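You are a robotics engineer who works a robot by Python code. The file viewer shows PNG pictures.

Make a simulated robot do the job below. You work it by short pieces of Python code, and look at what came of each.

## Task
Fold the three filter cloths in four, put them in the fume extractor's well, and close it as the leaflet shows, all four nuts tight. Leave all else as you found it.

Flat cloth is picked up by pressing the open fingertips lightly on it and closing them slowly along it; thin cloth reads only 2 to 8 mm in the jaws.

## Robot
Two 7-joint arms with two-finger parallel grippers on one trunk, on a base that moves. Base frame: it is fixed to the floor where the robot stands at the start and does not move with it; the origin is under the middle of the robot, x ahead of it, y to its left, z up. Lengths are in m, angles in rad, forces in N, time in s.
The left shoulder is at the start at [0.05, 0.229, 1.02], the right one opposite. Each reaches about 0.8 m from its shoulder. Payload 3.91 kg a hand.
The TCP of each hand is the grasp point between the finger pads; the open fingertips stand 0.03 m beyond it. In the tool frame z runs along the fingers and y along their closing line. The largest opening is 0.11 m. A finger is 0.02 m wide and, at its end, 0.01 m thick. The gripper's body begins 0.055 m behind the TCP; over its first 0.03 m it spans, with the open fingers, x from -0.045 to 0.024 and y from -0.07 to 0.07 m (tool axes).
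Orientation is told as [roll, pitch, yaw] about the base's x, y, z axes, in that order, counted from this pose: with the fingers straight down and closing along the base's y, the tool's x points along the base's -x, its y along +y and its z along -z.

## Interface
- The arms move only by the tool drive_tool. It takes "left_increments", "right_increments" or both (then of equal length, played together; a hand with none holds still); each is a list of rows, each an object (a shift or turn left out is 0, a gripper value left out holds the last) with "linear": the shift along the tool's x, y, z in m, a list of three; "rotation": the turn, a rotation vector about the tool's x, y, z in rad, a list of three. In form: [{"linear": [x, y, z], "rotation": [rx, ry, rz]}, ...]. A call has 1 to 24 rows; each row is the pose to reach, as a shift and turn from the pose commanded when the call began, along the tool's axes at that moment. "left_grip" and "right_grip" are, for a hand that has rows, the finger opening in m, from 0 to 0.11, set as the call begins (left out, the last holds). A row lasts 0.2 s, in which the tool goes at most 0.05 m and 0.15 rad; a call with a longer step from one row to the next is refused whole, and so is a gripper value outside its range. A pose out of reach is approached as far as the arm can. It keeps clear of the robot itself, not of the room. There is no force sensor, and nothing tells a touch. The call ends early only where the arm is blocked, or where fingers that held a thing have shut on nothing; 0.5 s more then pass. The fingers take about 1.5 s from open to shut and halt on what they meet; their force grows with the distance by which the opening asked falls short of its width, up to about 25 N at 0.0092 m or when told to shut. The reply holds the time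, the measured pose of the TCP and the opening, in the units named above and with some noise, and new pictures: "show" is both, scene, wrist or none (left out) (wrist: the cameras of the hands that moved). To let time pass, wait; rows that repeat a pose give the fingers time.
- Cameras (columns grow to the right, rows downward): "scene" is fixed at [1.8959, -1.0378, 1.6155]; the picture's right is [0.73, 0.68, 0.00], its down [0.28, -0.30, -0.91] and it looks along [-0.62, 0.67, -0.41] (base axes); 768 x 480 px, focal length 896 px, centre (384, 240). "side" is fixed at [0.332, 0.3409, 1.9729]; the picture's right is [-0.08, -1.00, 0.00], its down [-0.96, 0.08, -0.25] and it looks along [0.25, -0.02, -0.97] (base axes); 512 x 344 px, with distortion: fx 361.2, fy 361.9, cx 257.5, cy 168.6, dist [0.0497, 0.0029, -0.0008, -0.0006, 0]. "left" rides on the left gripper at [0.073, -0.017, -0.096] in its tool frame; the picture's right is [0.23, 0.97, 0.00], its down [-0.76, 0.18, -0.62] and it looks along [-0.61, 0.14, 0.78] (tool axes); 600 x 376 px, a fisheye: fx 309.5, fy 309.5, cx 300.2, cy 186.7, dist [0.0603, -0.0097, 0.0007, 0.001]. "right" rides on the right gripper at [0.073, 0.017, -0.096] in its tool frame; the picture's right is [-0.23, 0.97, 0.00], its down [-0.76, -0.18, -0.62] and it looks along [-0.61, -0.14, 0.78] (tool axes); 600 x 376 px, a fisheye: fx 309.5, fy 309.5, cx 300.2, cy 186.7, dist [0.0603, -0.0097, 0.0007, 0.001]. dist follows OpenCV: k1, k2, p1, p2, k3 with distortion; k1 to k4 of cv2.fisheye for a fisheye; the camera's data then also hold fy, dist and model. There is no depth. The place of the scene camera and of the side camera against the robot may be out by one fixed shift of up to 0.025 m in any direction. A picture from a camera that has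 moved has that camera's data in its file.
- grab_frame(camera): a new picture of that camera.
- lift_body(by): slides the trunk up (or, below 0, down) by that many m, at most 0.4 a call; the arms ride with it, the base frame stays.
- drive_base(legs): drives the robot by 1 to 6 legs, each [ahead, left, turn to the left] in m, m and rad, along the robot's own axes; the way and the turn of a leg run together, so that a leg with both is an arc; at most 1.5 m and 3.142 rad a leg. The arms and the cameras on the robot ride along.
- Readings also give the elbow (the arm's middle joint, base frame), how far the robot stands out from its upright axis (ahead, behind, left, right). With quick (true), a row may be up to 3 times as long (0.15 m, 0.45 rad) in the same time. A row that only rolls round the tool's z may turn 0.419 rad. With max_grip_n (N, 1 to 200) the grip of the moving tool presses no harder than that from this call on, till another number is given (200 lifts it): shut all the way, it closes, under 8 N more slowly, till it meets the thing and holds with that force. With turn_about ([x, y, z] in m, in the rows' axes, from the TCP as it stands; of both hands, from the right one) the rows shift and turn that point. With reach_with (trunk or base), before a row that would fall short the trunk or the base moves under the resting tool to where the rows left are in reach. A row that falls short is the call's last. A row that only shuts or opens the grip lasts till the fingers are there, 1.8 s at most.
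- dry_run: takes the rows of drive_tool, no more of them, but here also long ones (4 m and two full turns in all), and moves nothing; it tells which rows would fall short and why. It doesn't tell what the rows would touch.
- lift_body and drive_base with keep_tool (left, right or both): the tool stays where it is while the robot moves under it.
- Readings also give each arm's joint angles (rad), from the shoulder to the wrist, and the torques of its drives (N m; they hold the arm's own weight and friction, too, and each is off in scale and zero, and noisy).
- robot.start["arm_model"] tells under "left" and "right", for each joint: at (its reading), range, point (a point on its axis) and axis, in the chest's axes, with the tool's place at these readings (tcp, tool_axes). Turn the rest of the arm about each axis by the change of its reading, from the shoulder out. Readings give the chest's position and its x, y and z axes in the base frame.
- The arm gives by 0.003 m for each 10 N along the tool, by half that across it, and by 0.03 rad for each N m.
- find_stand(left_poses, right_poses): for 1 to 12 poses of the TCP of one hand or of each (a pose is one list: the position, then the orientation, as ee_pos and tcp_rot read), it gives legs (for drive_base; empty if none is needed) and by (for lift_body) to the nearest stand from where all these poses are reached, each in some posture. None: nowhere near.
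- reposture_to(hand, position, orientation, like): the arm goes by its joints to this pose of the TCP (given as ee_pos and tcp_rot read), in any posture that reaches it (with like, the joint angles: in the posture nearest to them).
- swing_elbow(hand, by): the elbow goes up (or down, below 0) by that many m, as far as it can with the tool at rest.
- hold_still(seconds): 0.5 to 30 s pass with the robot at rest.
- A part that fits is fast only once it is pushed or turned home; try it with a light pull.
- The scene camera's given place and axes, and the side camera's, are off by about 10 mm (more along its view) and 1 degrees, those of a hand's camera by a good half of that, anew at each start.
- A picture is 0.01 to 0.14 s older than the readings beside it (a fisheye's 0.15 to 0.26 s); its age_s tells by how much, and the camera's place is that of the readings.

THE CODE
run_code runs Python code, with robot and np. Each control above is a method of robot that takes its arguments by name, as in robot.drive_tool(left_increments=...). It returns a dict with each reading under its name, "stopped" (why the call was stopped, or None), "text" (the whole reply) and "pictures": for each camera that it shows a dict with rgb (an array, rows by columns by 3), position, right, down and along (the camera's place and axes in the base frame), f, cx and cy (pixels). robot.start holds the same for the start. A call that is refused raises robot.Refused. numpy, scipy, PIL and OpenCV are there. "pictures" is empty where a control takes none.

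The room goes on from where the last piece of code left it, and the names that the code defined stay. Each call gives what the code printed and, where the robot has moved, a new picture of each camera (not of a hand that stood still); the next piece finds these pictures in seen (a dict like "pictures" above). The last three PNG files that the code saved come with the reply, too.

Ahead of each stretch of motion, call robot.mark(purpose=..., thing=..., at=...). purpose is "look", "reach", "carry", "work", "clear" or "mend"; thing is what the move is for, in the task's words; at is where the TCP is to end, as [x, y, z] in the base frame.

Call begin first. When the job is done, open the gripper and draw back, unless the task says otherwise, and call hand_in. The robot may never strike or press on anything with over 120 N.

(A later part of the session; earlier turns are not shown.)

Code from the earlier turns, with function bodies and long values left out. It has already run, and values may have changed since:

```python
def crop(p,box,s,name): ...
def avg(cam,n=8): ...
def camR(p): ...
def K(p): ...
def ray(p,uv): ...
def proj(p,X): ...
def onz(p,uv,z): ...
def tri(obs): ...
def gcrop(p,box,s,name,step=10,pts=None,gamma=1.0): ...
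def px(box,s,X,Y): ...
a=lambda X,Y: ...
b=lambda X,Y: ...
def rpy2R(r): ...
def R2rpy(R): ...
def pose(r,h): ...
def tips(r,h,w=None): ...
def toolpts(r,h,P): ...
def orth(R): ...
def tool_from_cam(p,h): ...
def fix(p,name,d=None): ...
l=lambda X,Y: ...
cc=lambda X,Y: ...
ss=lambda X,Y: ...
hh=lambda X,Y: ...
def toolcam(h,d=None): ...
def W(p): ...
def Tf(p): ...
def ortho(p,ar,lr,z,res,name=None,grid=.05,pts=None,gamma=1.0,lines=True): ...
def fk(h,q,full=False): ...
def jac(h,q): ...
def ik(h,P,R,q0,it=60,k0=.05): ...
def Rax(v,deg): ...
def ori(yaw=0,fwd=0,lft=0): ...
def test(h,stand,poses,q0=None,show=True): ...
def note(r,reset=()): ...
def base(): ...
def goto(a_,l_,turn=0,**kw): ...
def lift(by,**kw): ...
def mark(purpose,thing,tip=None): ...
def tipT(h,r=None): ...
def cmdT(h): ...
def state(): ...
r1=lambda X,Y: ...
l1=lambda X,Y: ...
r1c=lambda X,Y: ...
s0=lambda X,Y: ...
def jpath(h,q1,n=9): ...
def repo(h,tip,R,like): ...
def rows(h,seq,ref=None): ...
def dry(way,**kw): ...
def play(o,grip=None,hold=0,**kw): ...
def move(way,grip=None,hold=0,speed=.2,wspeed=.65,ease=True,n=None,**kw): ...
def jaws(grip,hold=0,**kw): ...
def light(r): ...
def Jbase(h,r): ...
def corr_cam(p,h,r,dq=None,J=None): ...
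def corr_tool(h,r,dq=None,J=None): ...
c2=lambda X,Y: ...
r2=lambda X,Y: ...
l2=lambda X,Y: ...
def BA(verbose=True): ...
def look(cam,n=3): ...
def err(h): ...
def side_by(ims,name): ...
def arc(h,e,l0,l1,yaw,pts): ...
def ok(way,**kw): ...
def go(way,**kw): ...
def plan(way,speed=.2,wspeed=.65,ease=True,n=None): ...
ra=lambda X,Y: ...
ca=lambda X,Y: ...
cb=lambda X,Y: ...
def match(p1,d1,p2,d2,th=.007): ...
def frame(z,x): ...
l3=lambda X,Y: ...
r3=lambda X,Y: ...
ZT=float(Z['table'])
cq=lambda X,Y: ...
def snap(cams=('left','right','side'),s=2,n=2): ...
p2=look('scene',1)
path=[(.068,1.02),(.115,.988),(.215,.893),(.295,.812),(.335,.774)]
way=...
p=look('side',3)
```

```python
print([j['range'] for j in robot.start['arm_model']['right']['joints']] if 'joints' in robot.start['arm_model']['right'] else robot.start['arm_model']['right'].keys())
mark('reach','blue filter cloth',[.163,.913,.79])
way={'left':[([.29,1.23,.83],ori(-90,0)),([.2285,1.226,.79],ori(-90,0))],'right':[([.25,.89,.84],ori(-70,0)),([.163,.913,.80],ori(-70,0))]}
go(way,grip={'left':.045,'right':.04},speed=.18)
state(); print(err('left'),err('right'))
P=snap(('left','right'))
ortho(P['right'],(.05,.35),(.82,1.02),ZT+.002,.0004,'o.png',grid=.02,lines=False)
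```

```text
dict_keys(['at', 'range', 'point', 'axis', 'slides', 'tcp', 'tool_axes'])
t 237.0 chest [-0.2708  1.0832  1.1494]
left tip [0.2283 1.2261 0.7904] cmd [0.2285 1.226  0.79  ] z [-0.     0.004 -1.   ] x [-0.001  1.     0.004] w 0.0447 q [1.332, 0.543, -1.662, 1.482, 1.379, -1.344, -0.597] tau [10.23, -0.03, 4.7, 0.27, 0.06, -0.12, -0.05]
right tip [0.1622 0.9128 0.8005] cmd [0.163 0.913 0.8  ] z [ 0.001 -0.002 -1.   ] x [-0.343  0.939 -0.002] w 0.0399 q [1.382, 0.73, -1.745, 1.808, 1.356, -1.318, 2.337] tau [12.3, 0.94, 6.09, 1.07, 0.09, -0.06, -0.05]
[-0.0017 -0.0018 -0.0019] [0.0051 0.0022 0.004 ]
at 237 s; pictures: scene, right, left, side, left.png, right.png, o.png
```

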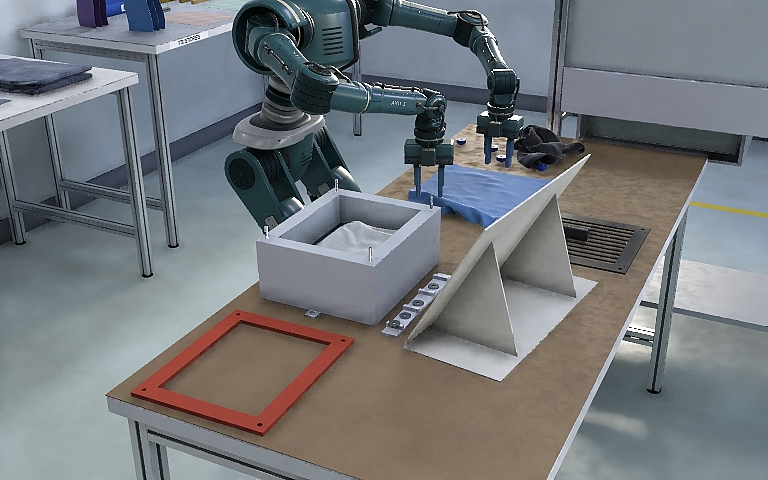

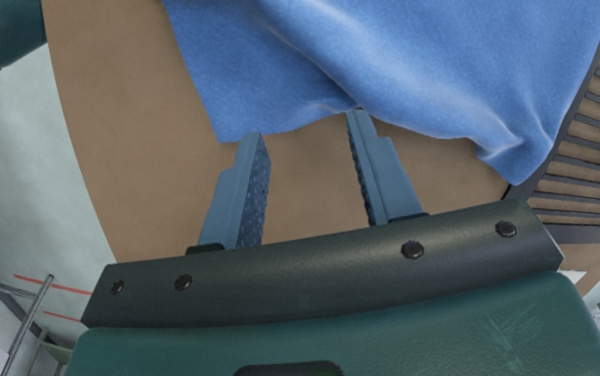

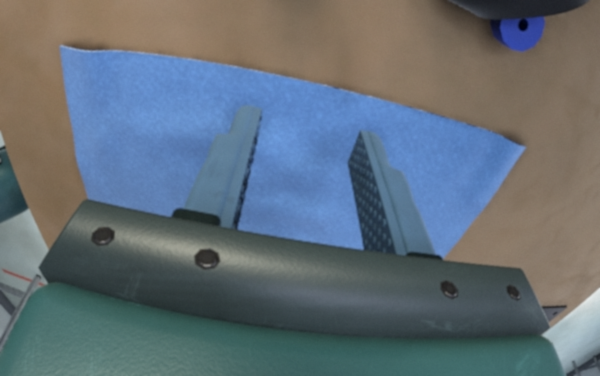

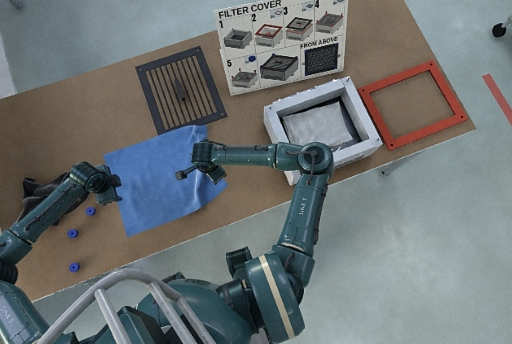

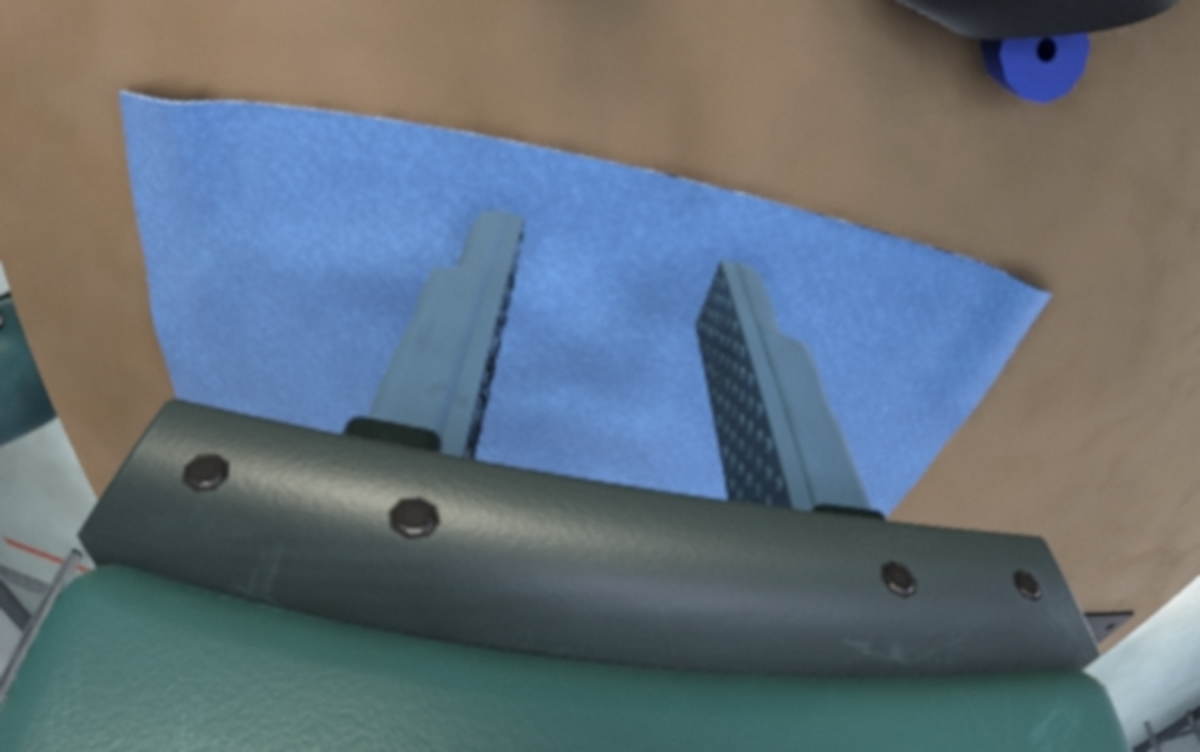

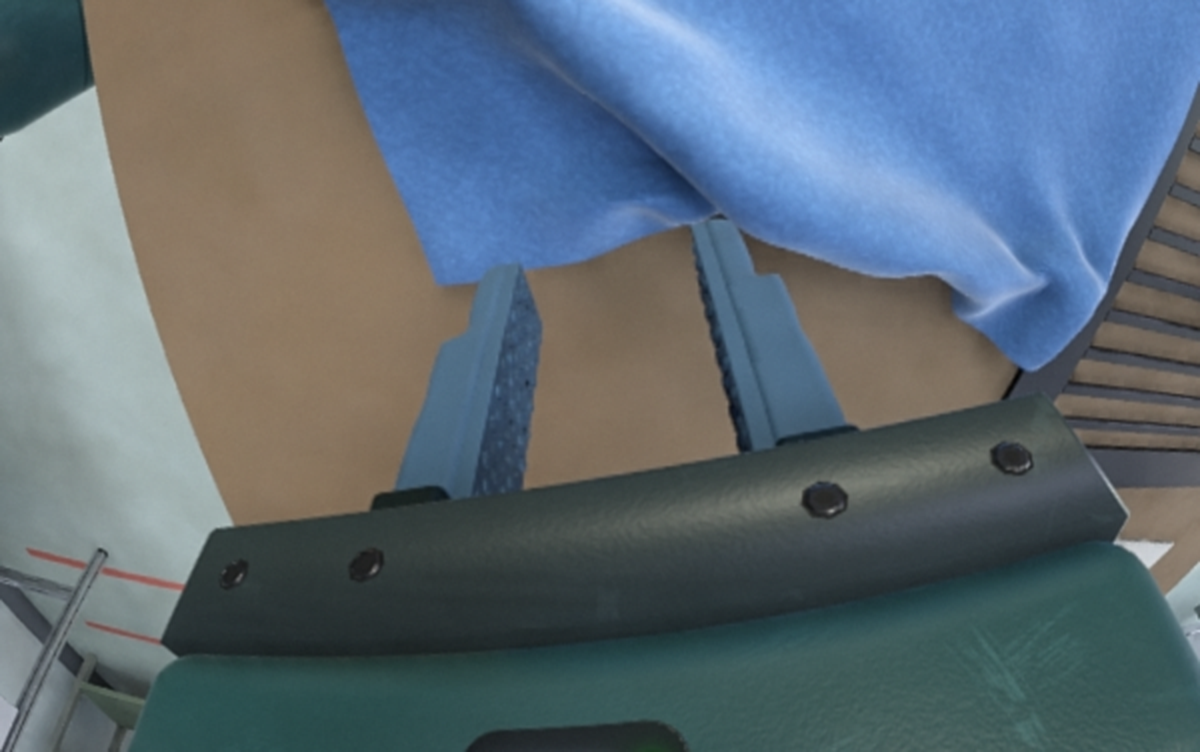

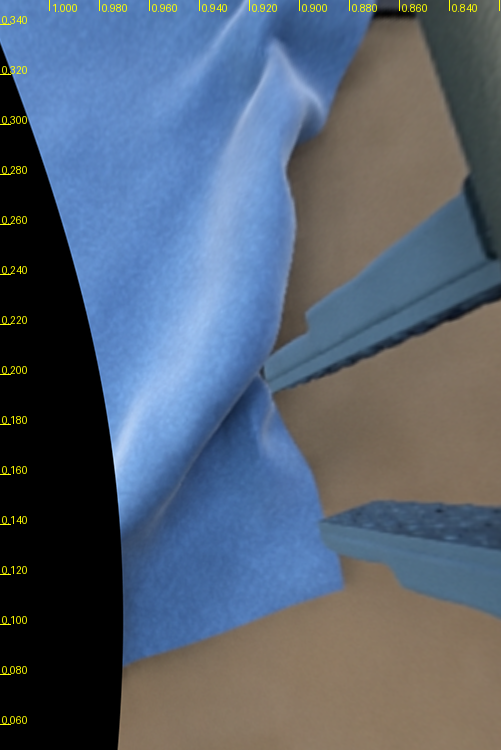

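```python
c1=Tf(onz(P['left'],(60.2,45.3),ZT+.004)); c2=Tf(onz(P['left'],(525,146.3),ZT+.003)); e1=Tf(onz(P['left'],(300,79.5),ZT+.001)); print(c1,c2,e1,np.linalg.norm(c1-c2))
mid=(c1+c2)/2
eL,eR=err('left'),err('right')
tl=np.array([mid[0],e1[1]-.017,ZT])-eL
t1=np.array([.152,.912,ZT+.0005])-eR; t2=np.array([.116,.868,ZT+.0005])-eR
mark('work','blue filter cloth',t2)
go({'left':[(tl+[0,0,.012],ori(-90)),(tl,ori(-90))],'right':[(t1+[0,0,.012],ori(-70)),(t1,ori(-70))]},speed=[.1,.03])
state()
go({'right':[(t2,ori(-86))]},speed=.05)
state()
P=snap(('right',))
p=look('side',3); ortho(p,(-.02,.45),(.8,1.35),ZT,.0006,'side.png',lines=False)
```

```text
[0.0814 1.2432 0.7637] [0.3705 1.2409 0.7627] [0.2191 1.2414 0.7607] 0.2890662680472024
t 238.3 chest [-0.2714  1.083   1.1497]
left tip [0.2272 1.2255 0.7642] cmd [0.2277 1.2262 0.7616] z [-0.     0.004 -1.   ] x [-0.001  1.     0.004] w 0.0447 q [1.283, 0.524, -1.674, 1.436, 1.347, -1.302, -0.611] tau [9.37, 0.05, 3.46, 0.46, -0.29, 0.3, -0.01]
right tip [0.1467 0.9095 0.7582] cmd [0.1469 0.9098 0.7562] z [-0.002 -0.001 -1.   ] x [-0.343  0.939  0.   ] w 0.0399 q [1.295, 0.731, -1.777, 1.801, 1.269, -1.248, 2.358] tau [10.34, 0.68, 4.59, 1.37, 0.01, 0.01, -0.01]
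t 240.1 chest [-0.2712  1.0831  1.1495]
left tip [0.2272 1.2255 0.7642] cmd [0.2277 1.2262 0.7616] z [-0.     0.005 -1.   ] x [-0.001  1.     0.005] w 0.0447 q [1.285, 0.524, -1.674, 1.436, 1.347, -1.302, -0.609] tau [9.43, 0.2, 3.38, 0.15, -0.26, 0.41, -0.05]
right tip [0.1114 0.8662 0.7584] cmd [0.1109 0.8658 0.7562] z [ 0.002 -0.002 -1.   ] x [-0.068  0.998 -0.002] w 0.0396 q [1.253, 0.911, -1.765, 1.955, 1.206, -1.243, 2.625] tau [8.53, 2.6, 3.54, 2.19, 0.14, -0.48, -0.03]
at 240 s; pictures: scene, right, left, side, right.png, side.png
```

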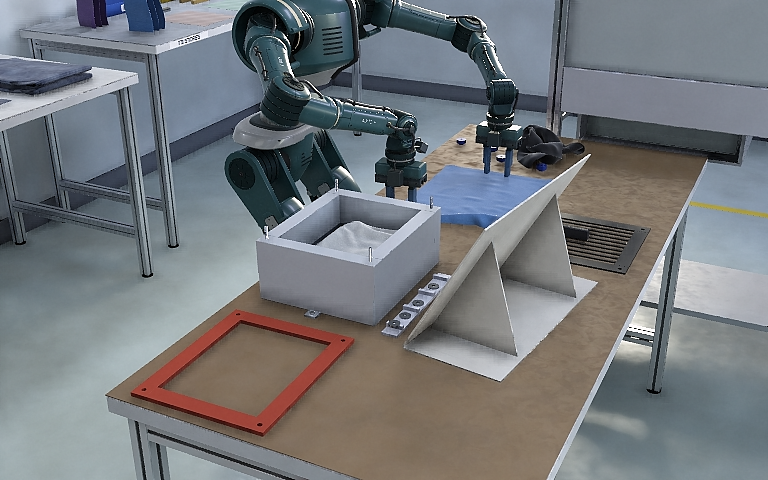

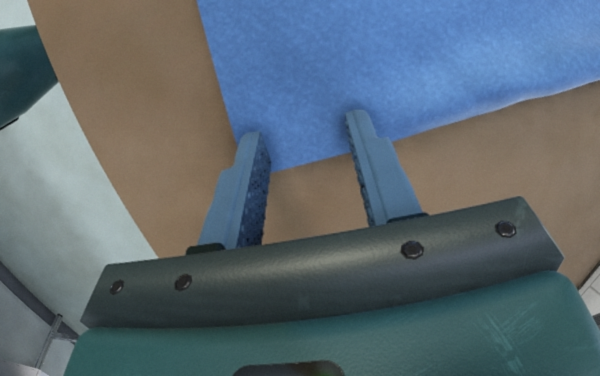

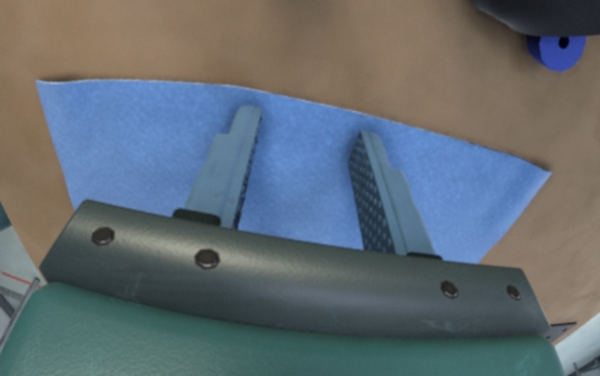

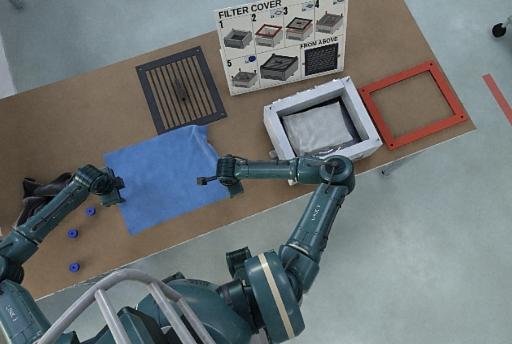

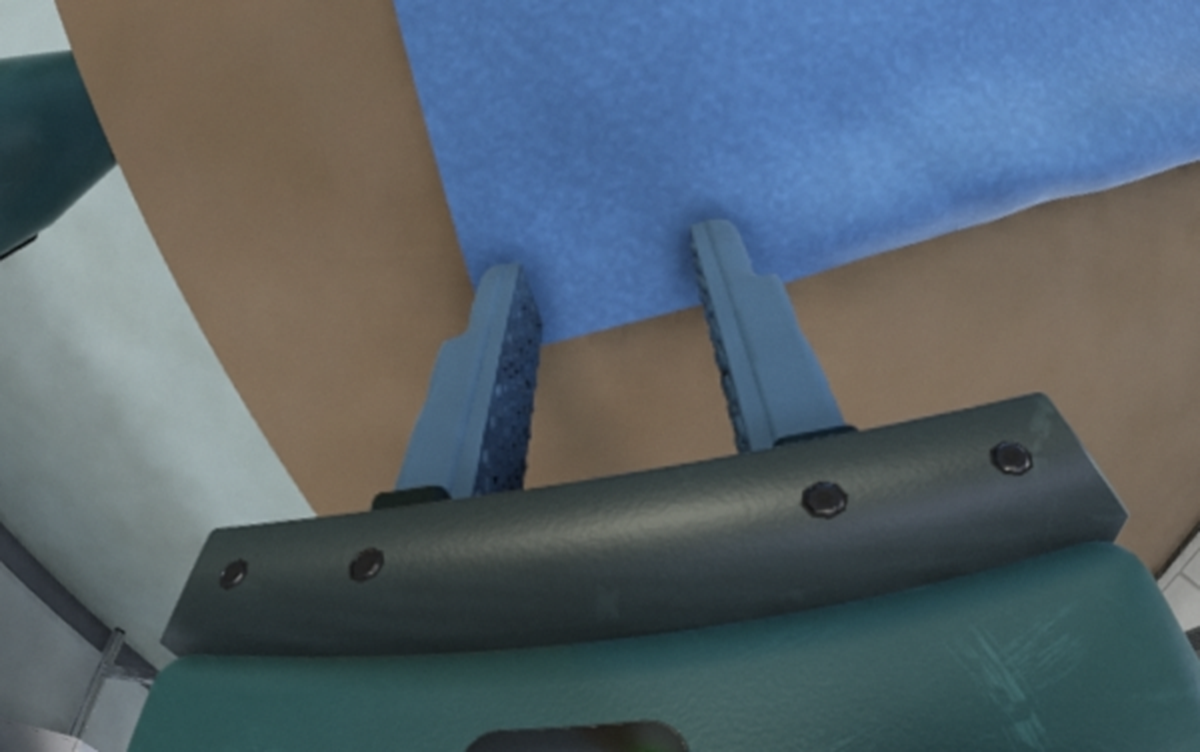

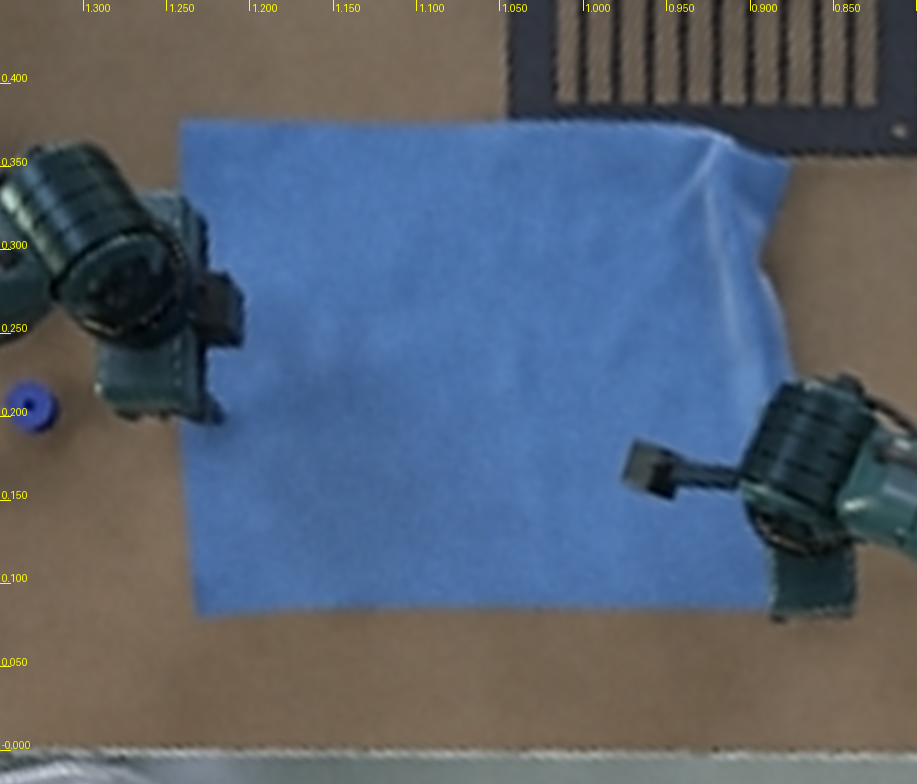

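```python
pr,Rr=cmdT('right')
mark('reach','blue filter cloth',[.224,.89,.79])
go({'right':[(pr+[.005,0,.02],Rr),([.17,.875,.795],ori(-88)),([.224,.885,.79],ori(-90))]},grip={'right':.045},speed=.12)
state(); print(err('right'))
P=snap(('right',))
ortho(P['right'],(.05,.40),(.82,1.02),ZT+.002,.0004,'o.png',grid=.02,lines=False)
p2=look('scene',3); gcrop(p2,(390,140,570,240),6,'scene.png',20)
```

```text
t 241.9 chest [-0.2711  1.0831  1.1495]
left tip [0.2273 1.2254 0.7642] cmd [0.2277 1.2262 0.7616] z [-0.     0.005 -1.   ] x [-0.001  1.     0.005] w 0.0447 q [1.285, 0.524, -1.674, 1.438, 1.347, -1.304, -0.609] tau [9.62, 0.38, 3.58, 0.08, -0.23, 0.46, -0.09]
right tip [0.223  0.884  0.7903] cmd [0.224 0.885 0.79 ] z [-0.004 -0.002 -1.   ] x [-0.003  1.    -0.002] w 0.0456 q [1.356, 0.679, -1.702, 1.531, 1.412, -1.306, 2.45] tau [14.2, 1.33, 6.2, 1.4, -0.05, 0.09, -0.02]
[0.0053 0.0017 0.0044]
at 242 s; pictures: scene, right, side, right.png, o.png, scene.png
```

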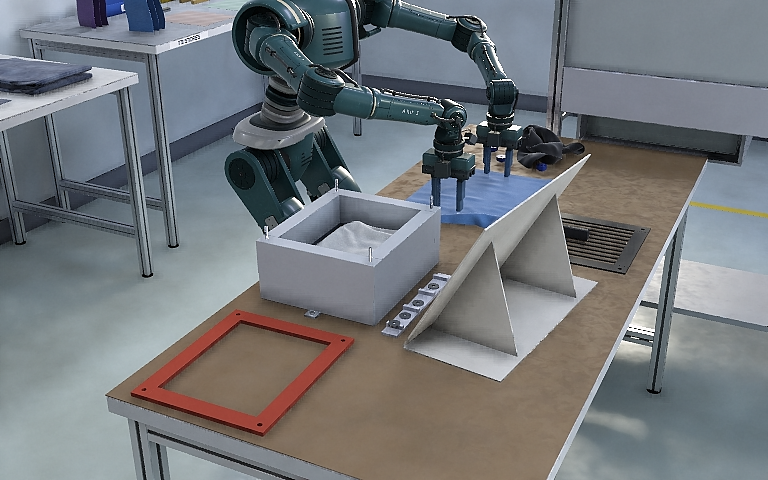

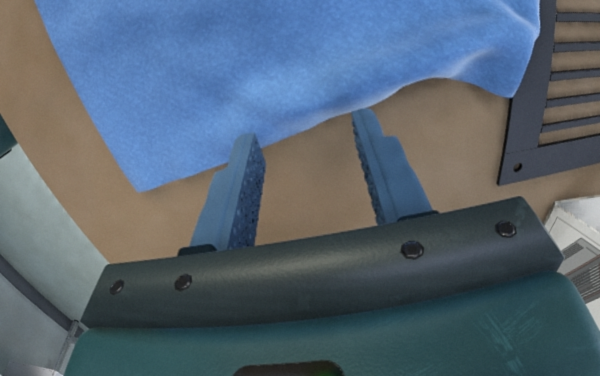

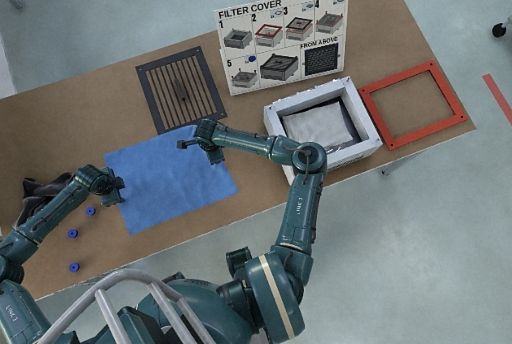

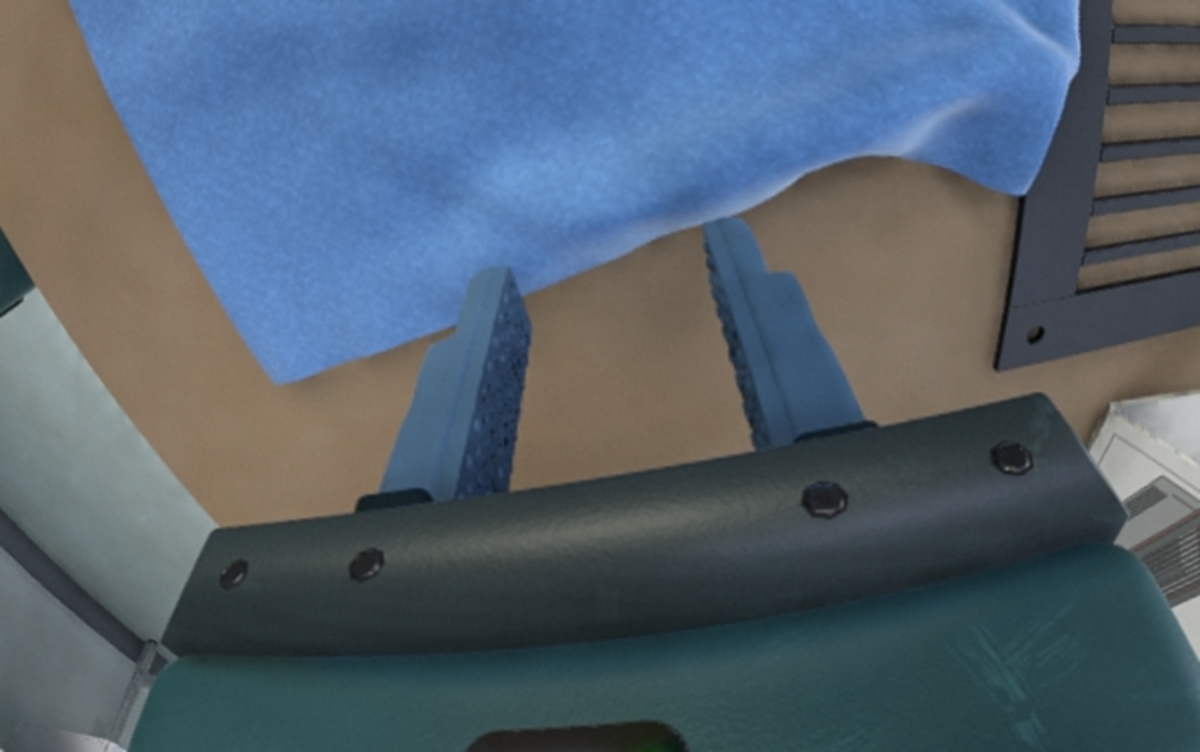

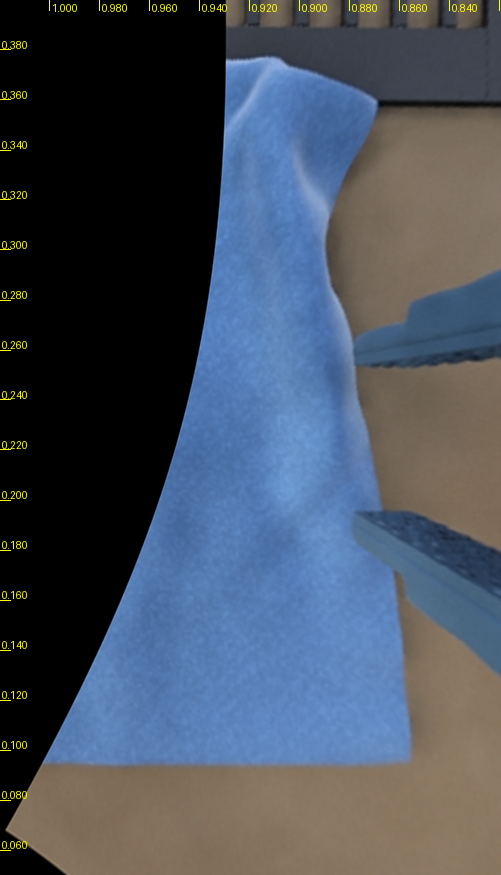

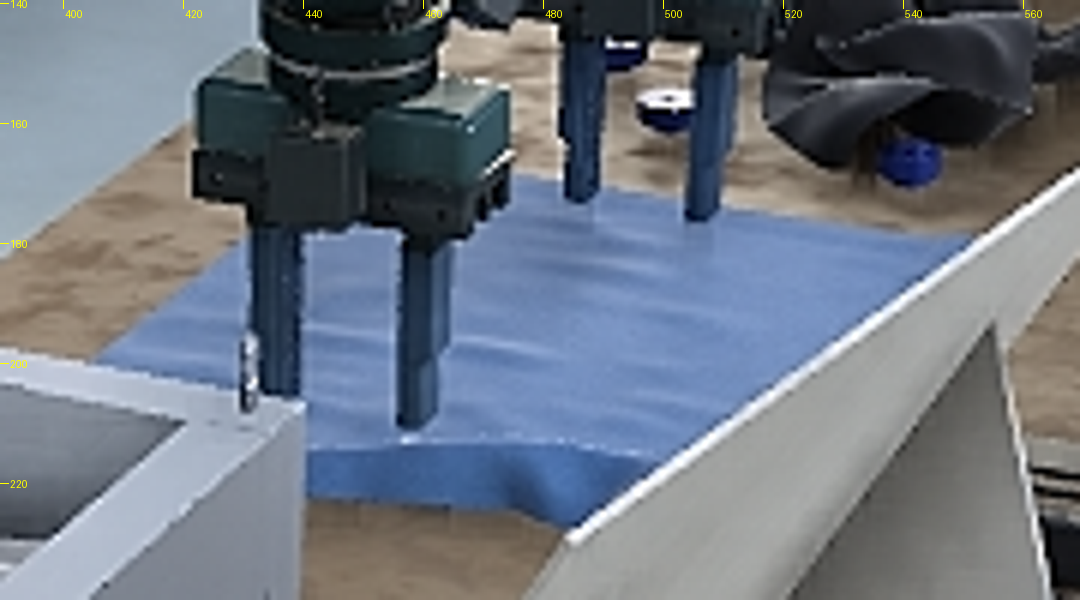

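```python
eR=err('right')
t0=np.array([.233,.868,ZT+.020])-eR; t1=np.array([.233,.892,ZT+.0003])-eR; t2=np.array([.233,.876,ZT+.0003])-eR
mark('work','blue filter cloth',t2)
go({'right':[(t0,ori(-90)),(t1,ori(-90)),(t2,ori(-90))]},speed=[.06,.04,.03])
state()
P=snap(('right',))
p2=look('scene',3); gcrop(p2,(390,140,570,240),6,'scene.png',20)
```

```text
t 244.4 chest [-0.2713  1.0831  1.1495]
left tip [0.2272 1.2255 0.7642] cmd [0.2277 1.2262 0.7616] z [-0.     0.004 -1.   ] x [-0.001  1.     0.004] w 0.0447 q [1.285, 0.524, -1.674, 1.436, 1.347, -1.302, -0.609] tau [9.5, 0.47, 3.38, 0.12, -0.22, 0.36, -0.07]
right tip [0.2272 0.8757 0.7576] cmd [0.2277 0.8743 0.7556] z [ 0.001  0.006 -1.   ] x [0.    1.    0.006] w 0.0447 q [1.29, 0.668, -1.7, 1.461, 1.377, -1.246, 2.409] tau [12.29, 2.59, 4.37, 0.86, -0.28, -0.33, -0.07]
at 244 s; pictures: scene, right, side, right.png, scene.png
```

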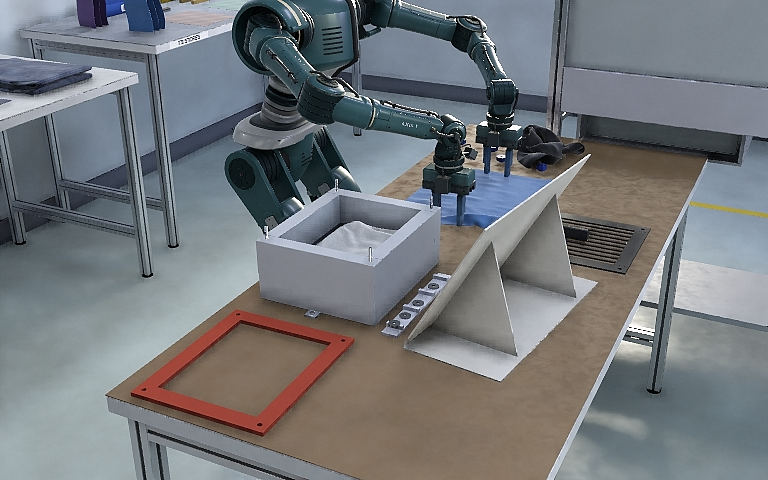

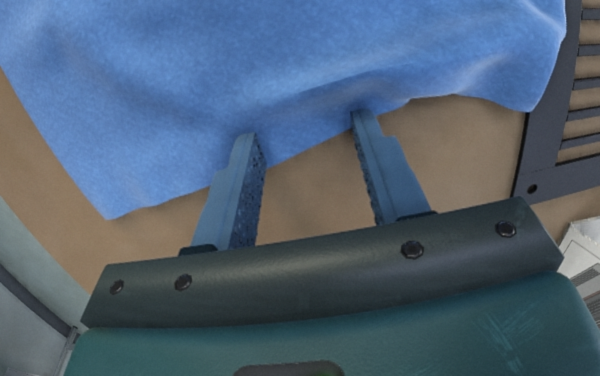

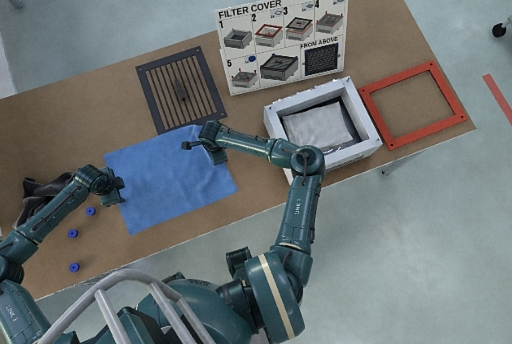

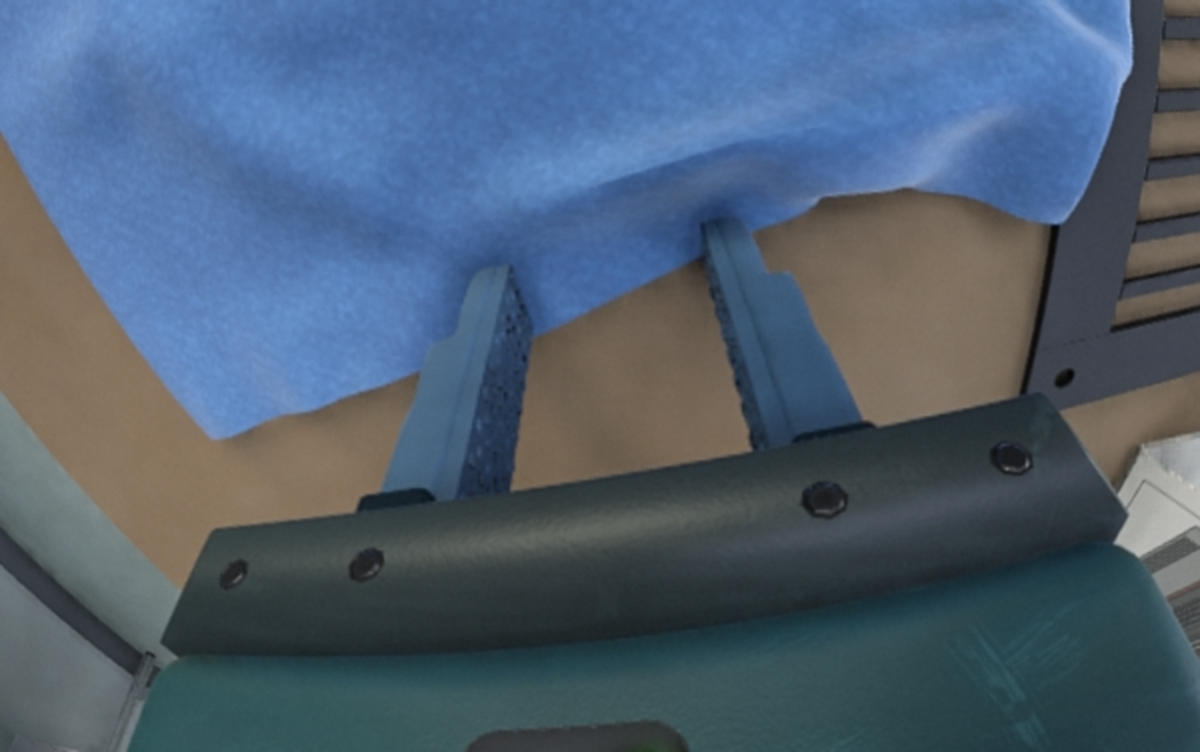

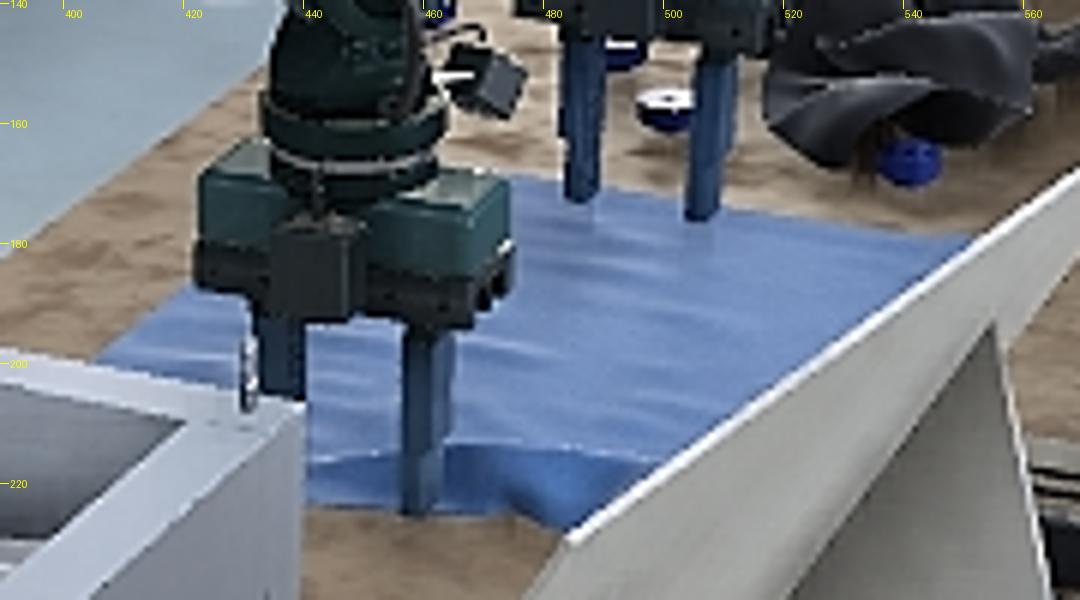

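```python
pr,Rr=cmdT('right'); pl,Rl=cmdT('left')
mark('work','blue filter cloth',pr+[0,-.008,0])
move({'right':[(pr+[0,-.008,0],Rr)],'left':[(pl,Rl)]},grip={'left':.02,'right':.02},speed=.02)
jaws({'left':0,'right':0})
state()
P=snap(('left','right'))
p=look('side',3); ortho(p,(-.02,.45),(.8,1.35),ZT,.0006,'side.png',lines=False)
```

```text
t 250.6 chest [-0.2713  1.0829  1.1495]
left tip [0.2281 1.2253 0.7642] cmd [0.2277 1.2262 0.7616] z [ 0.005 -0.005 -1.   ] x [ 0.001  1.    -0.005] w 0.0033 q [1.281, 0.529, -1.669, 1.44, 1.346, -1.293, -0.614] tau [8.37, 0.62, 2.77, 0.28, 0.13, -0.39, -0.03]
right tip [0.2264 0.8661 0.757 ] cmd [0.2277 0.8663 0.7556] z [-0.005  0.    -1.   ] x [0. 1. 0.] w 0.0015 q [1.288, 0.684, -1.698, 1.459, 1.381, -1.25, 2.388] tau [13.12, 1.5, 5.21, 0.27, -0.48, 0.39, -0.02]
at 251 s; pictures: scene, right, left, side, left.png, right.png, side.png
```

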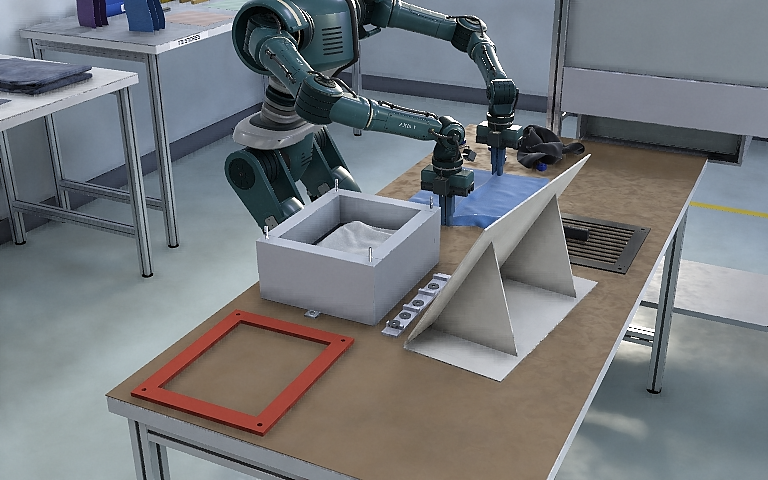

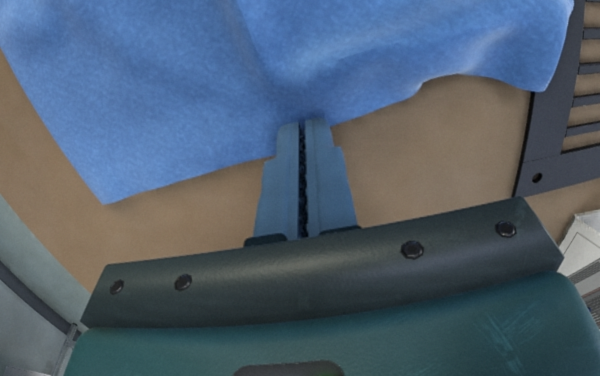

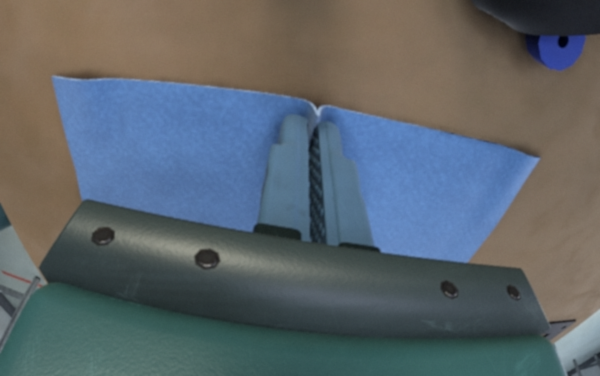

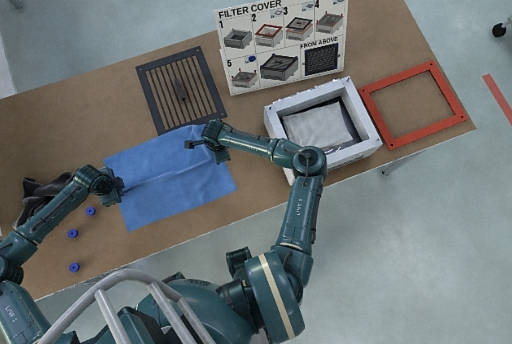

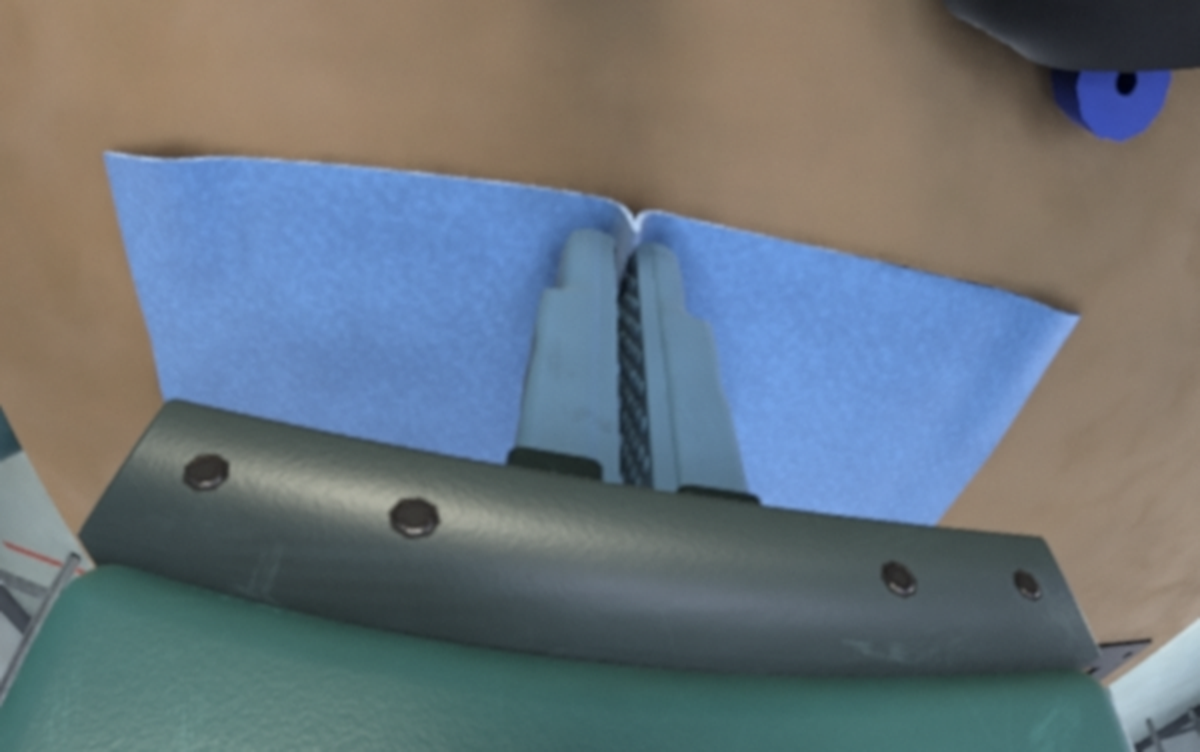

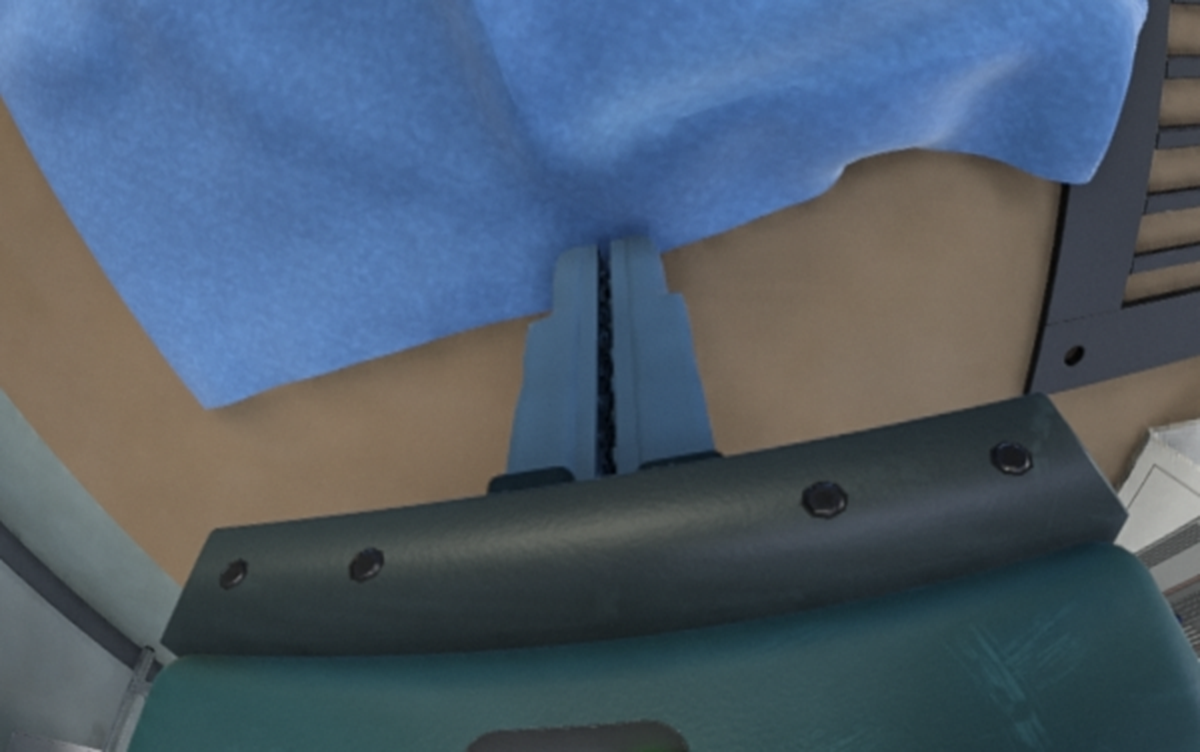

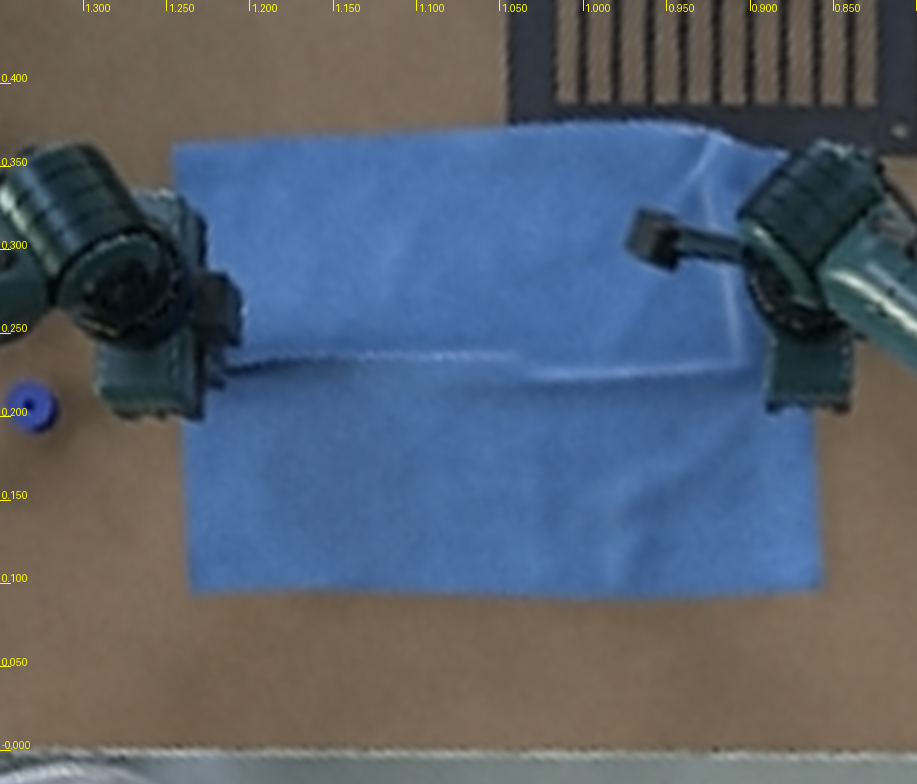

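```python
eR=err('right'); pr,Rr=cmdT('right')
t1=np.array([.233,.891,ZT-.0005])-eR
mark('mend','blue filter cloth',t1)
go({'right':[(pr+[0,0,.012],Rr),(pr+[0,.004,.028],Rr)]},speed=.08)
go({'right':[(t1+[0,0,.024],Rr),(t1,Rr)]},grip={'right':.05},speed=[.02,.04])
state()
P=snap(('right',))
```

```text
t 253.9 chest [-0.2713  1.083   1.1503]
left tip [0.2281 1.2254 0.7642] cmd [0.2277 1.2262 0.7616] z [ 0.005 -0.003 -1.   ] x [ 0.001  1.    -0.003] w 0.0033 q [1.279, 0.529, -1.67, 1.438, 1.346, -1.293, -0.616] tau [8.26, 0.24, 2.73, 0.78, 0.13, -0.38, -0.02]
right tip [0.2263 0.8891 0.7573] cmd [0.2273 0.8895 0.7548] z [-0.004 -0.002 -1.   ] x [ 0.001  1.    -0.002] w 0.0504 q [1.29, 0.634, -1.703, 1.454, 1.372, -1.255, 2.438] tau [11.52, 0.37, 4.68, 0.61, -0.18, 0.34, -0.06]
at 254 s; pictures: scene, right, side, right.png
```

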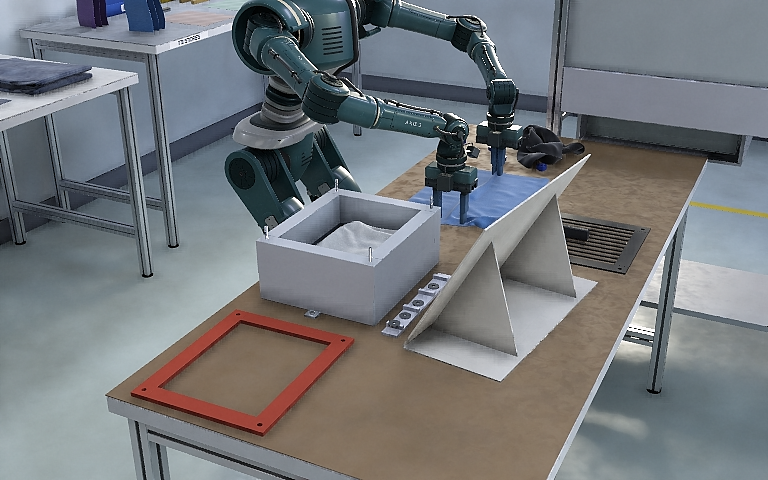

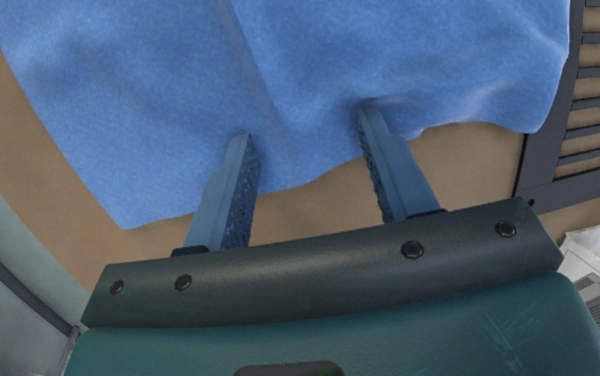

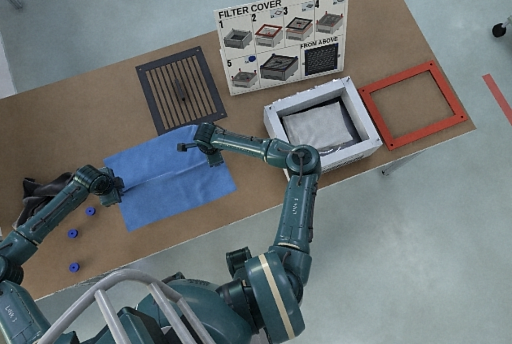

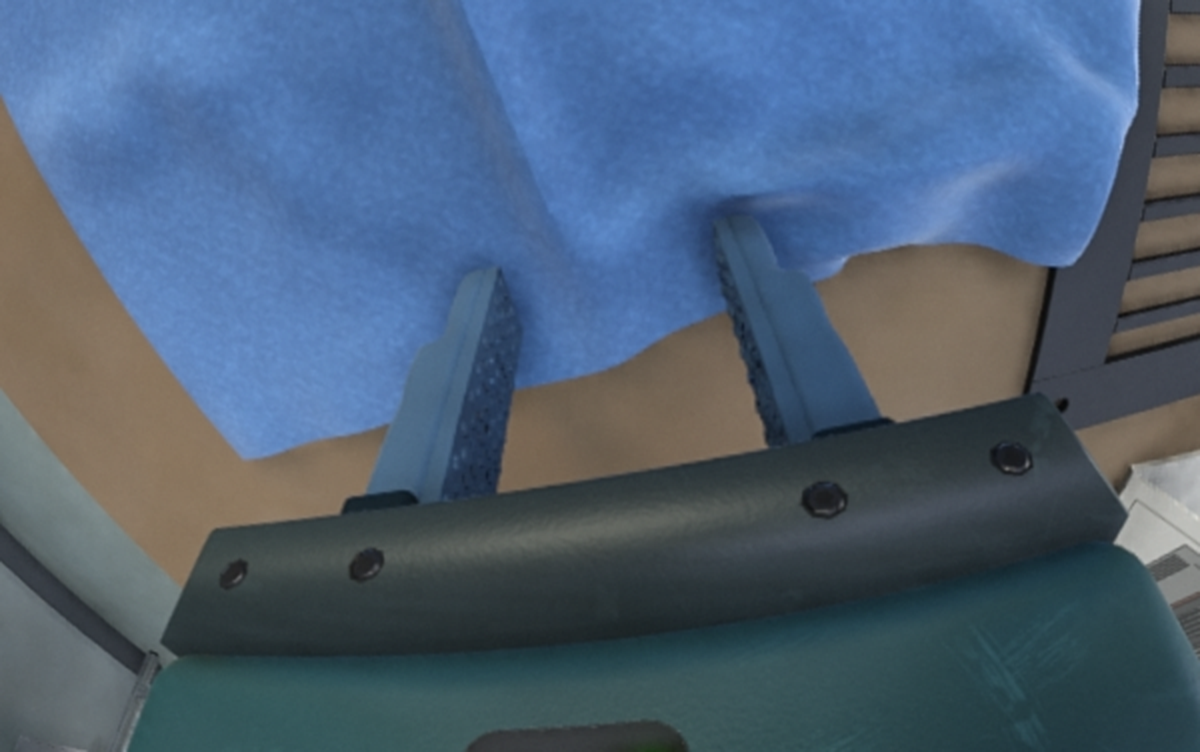

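```python
mark('work','blue filter cloth',t1)
jaws({'right':.02}); jaws({'right':0})
state()
P=snap(('right',))
p=look('side',3); ortho(p,(-.02,.45),(.8,1.35),ZT,.0006,'side.png',lines=False)
```

```text
t 260.3 chest [-0.2712  1.0831  1.1502]
left tip [0.2281 1.2253 0.7642] cmd [0.2277 1.2262 0.7616] z [ 0.005 -0.005 -1.   ] x [ 0.001  1.    -0.005] w 0.0033 q [1.279, 0.529, -1.669, 1.44, 1.346, -1.293, -0.614] tau [8.42, 0.48, 2.7, 0.56, 0.12, -0.39, -0.03]
right tip [0.2274 0.8896 0.7572] cmd [0.2273 0.8895 0.7548] z [-0.    -0.002 -1.   ] x [ 0.002  1.    -0.002] w 0.0027 q [1.288, 0.632, -1.702, 1.454, 1.368, -1.255, 2.44] tau [11.66, 1.26, 4.1, 1.09, -0.01, -0.04, -0.01]
at 260 s; pictures: scene, right, side, right.png, side.png
```

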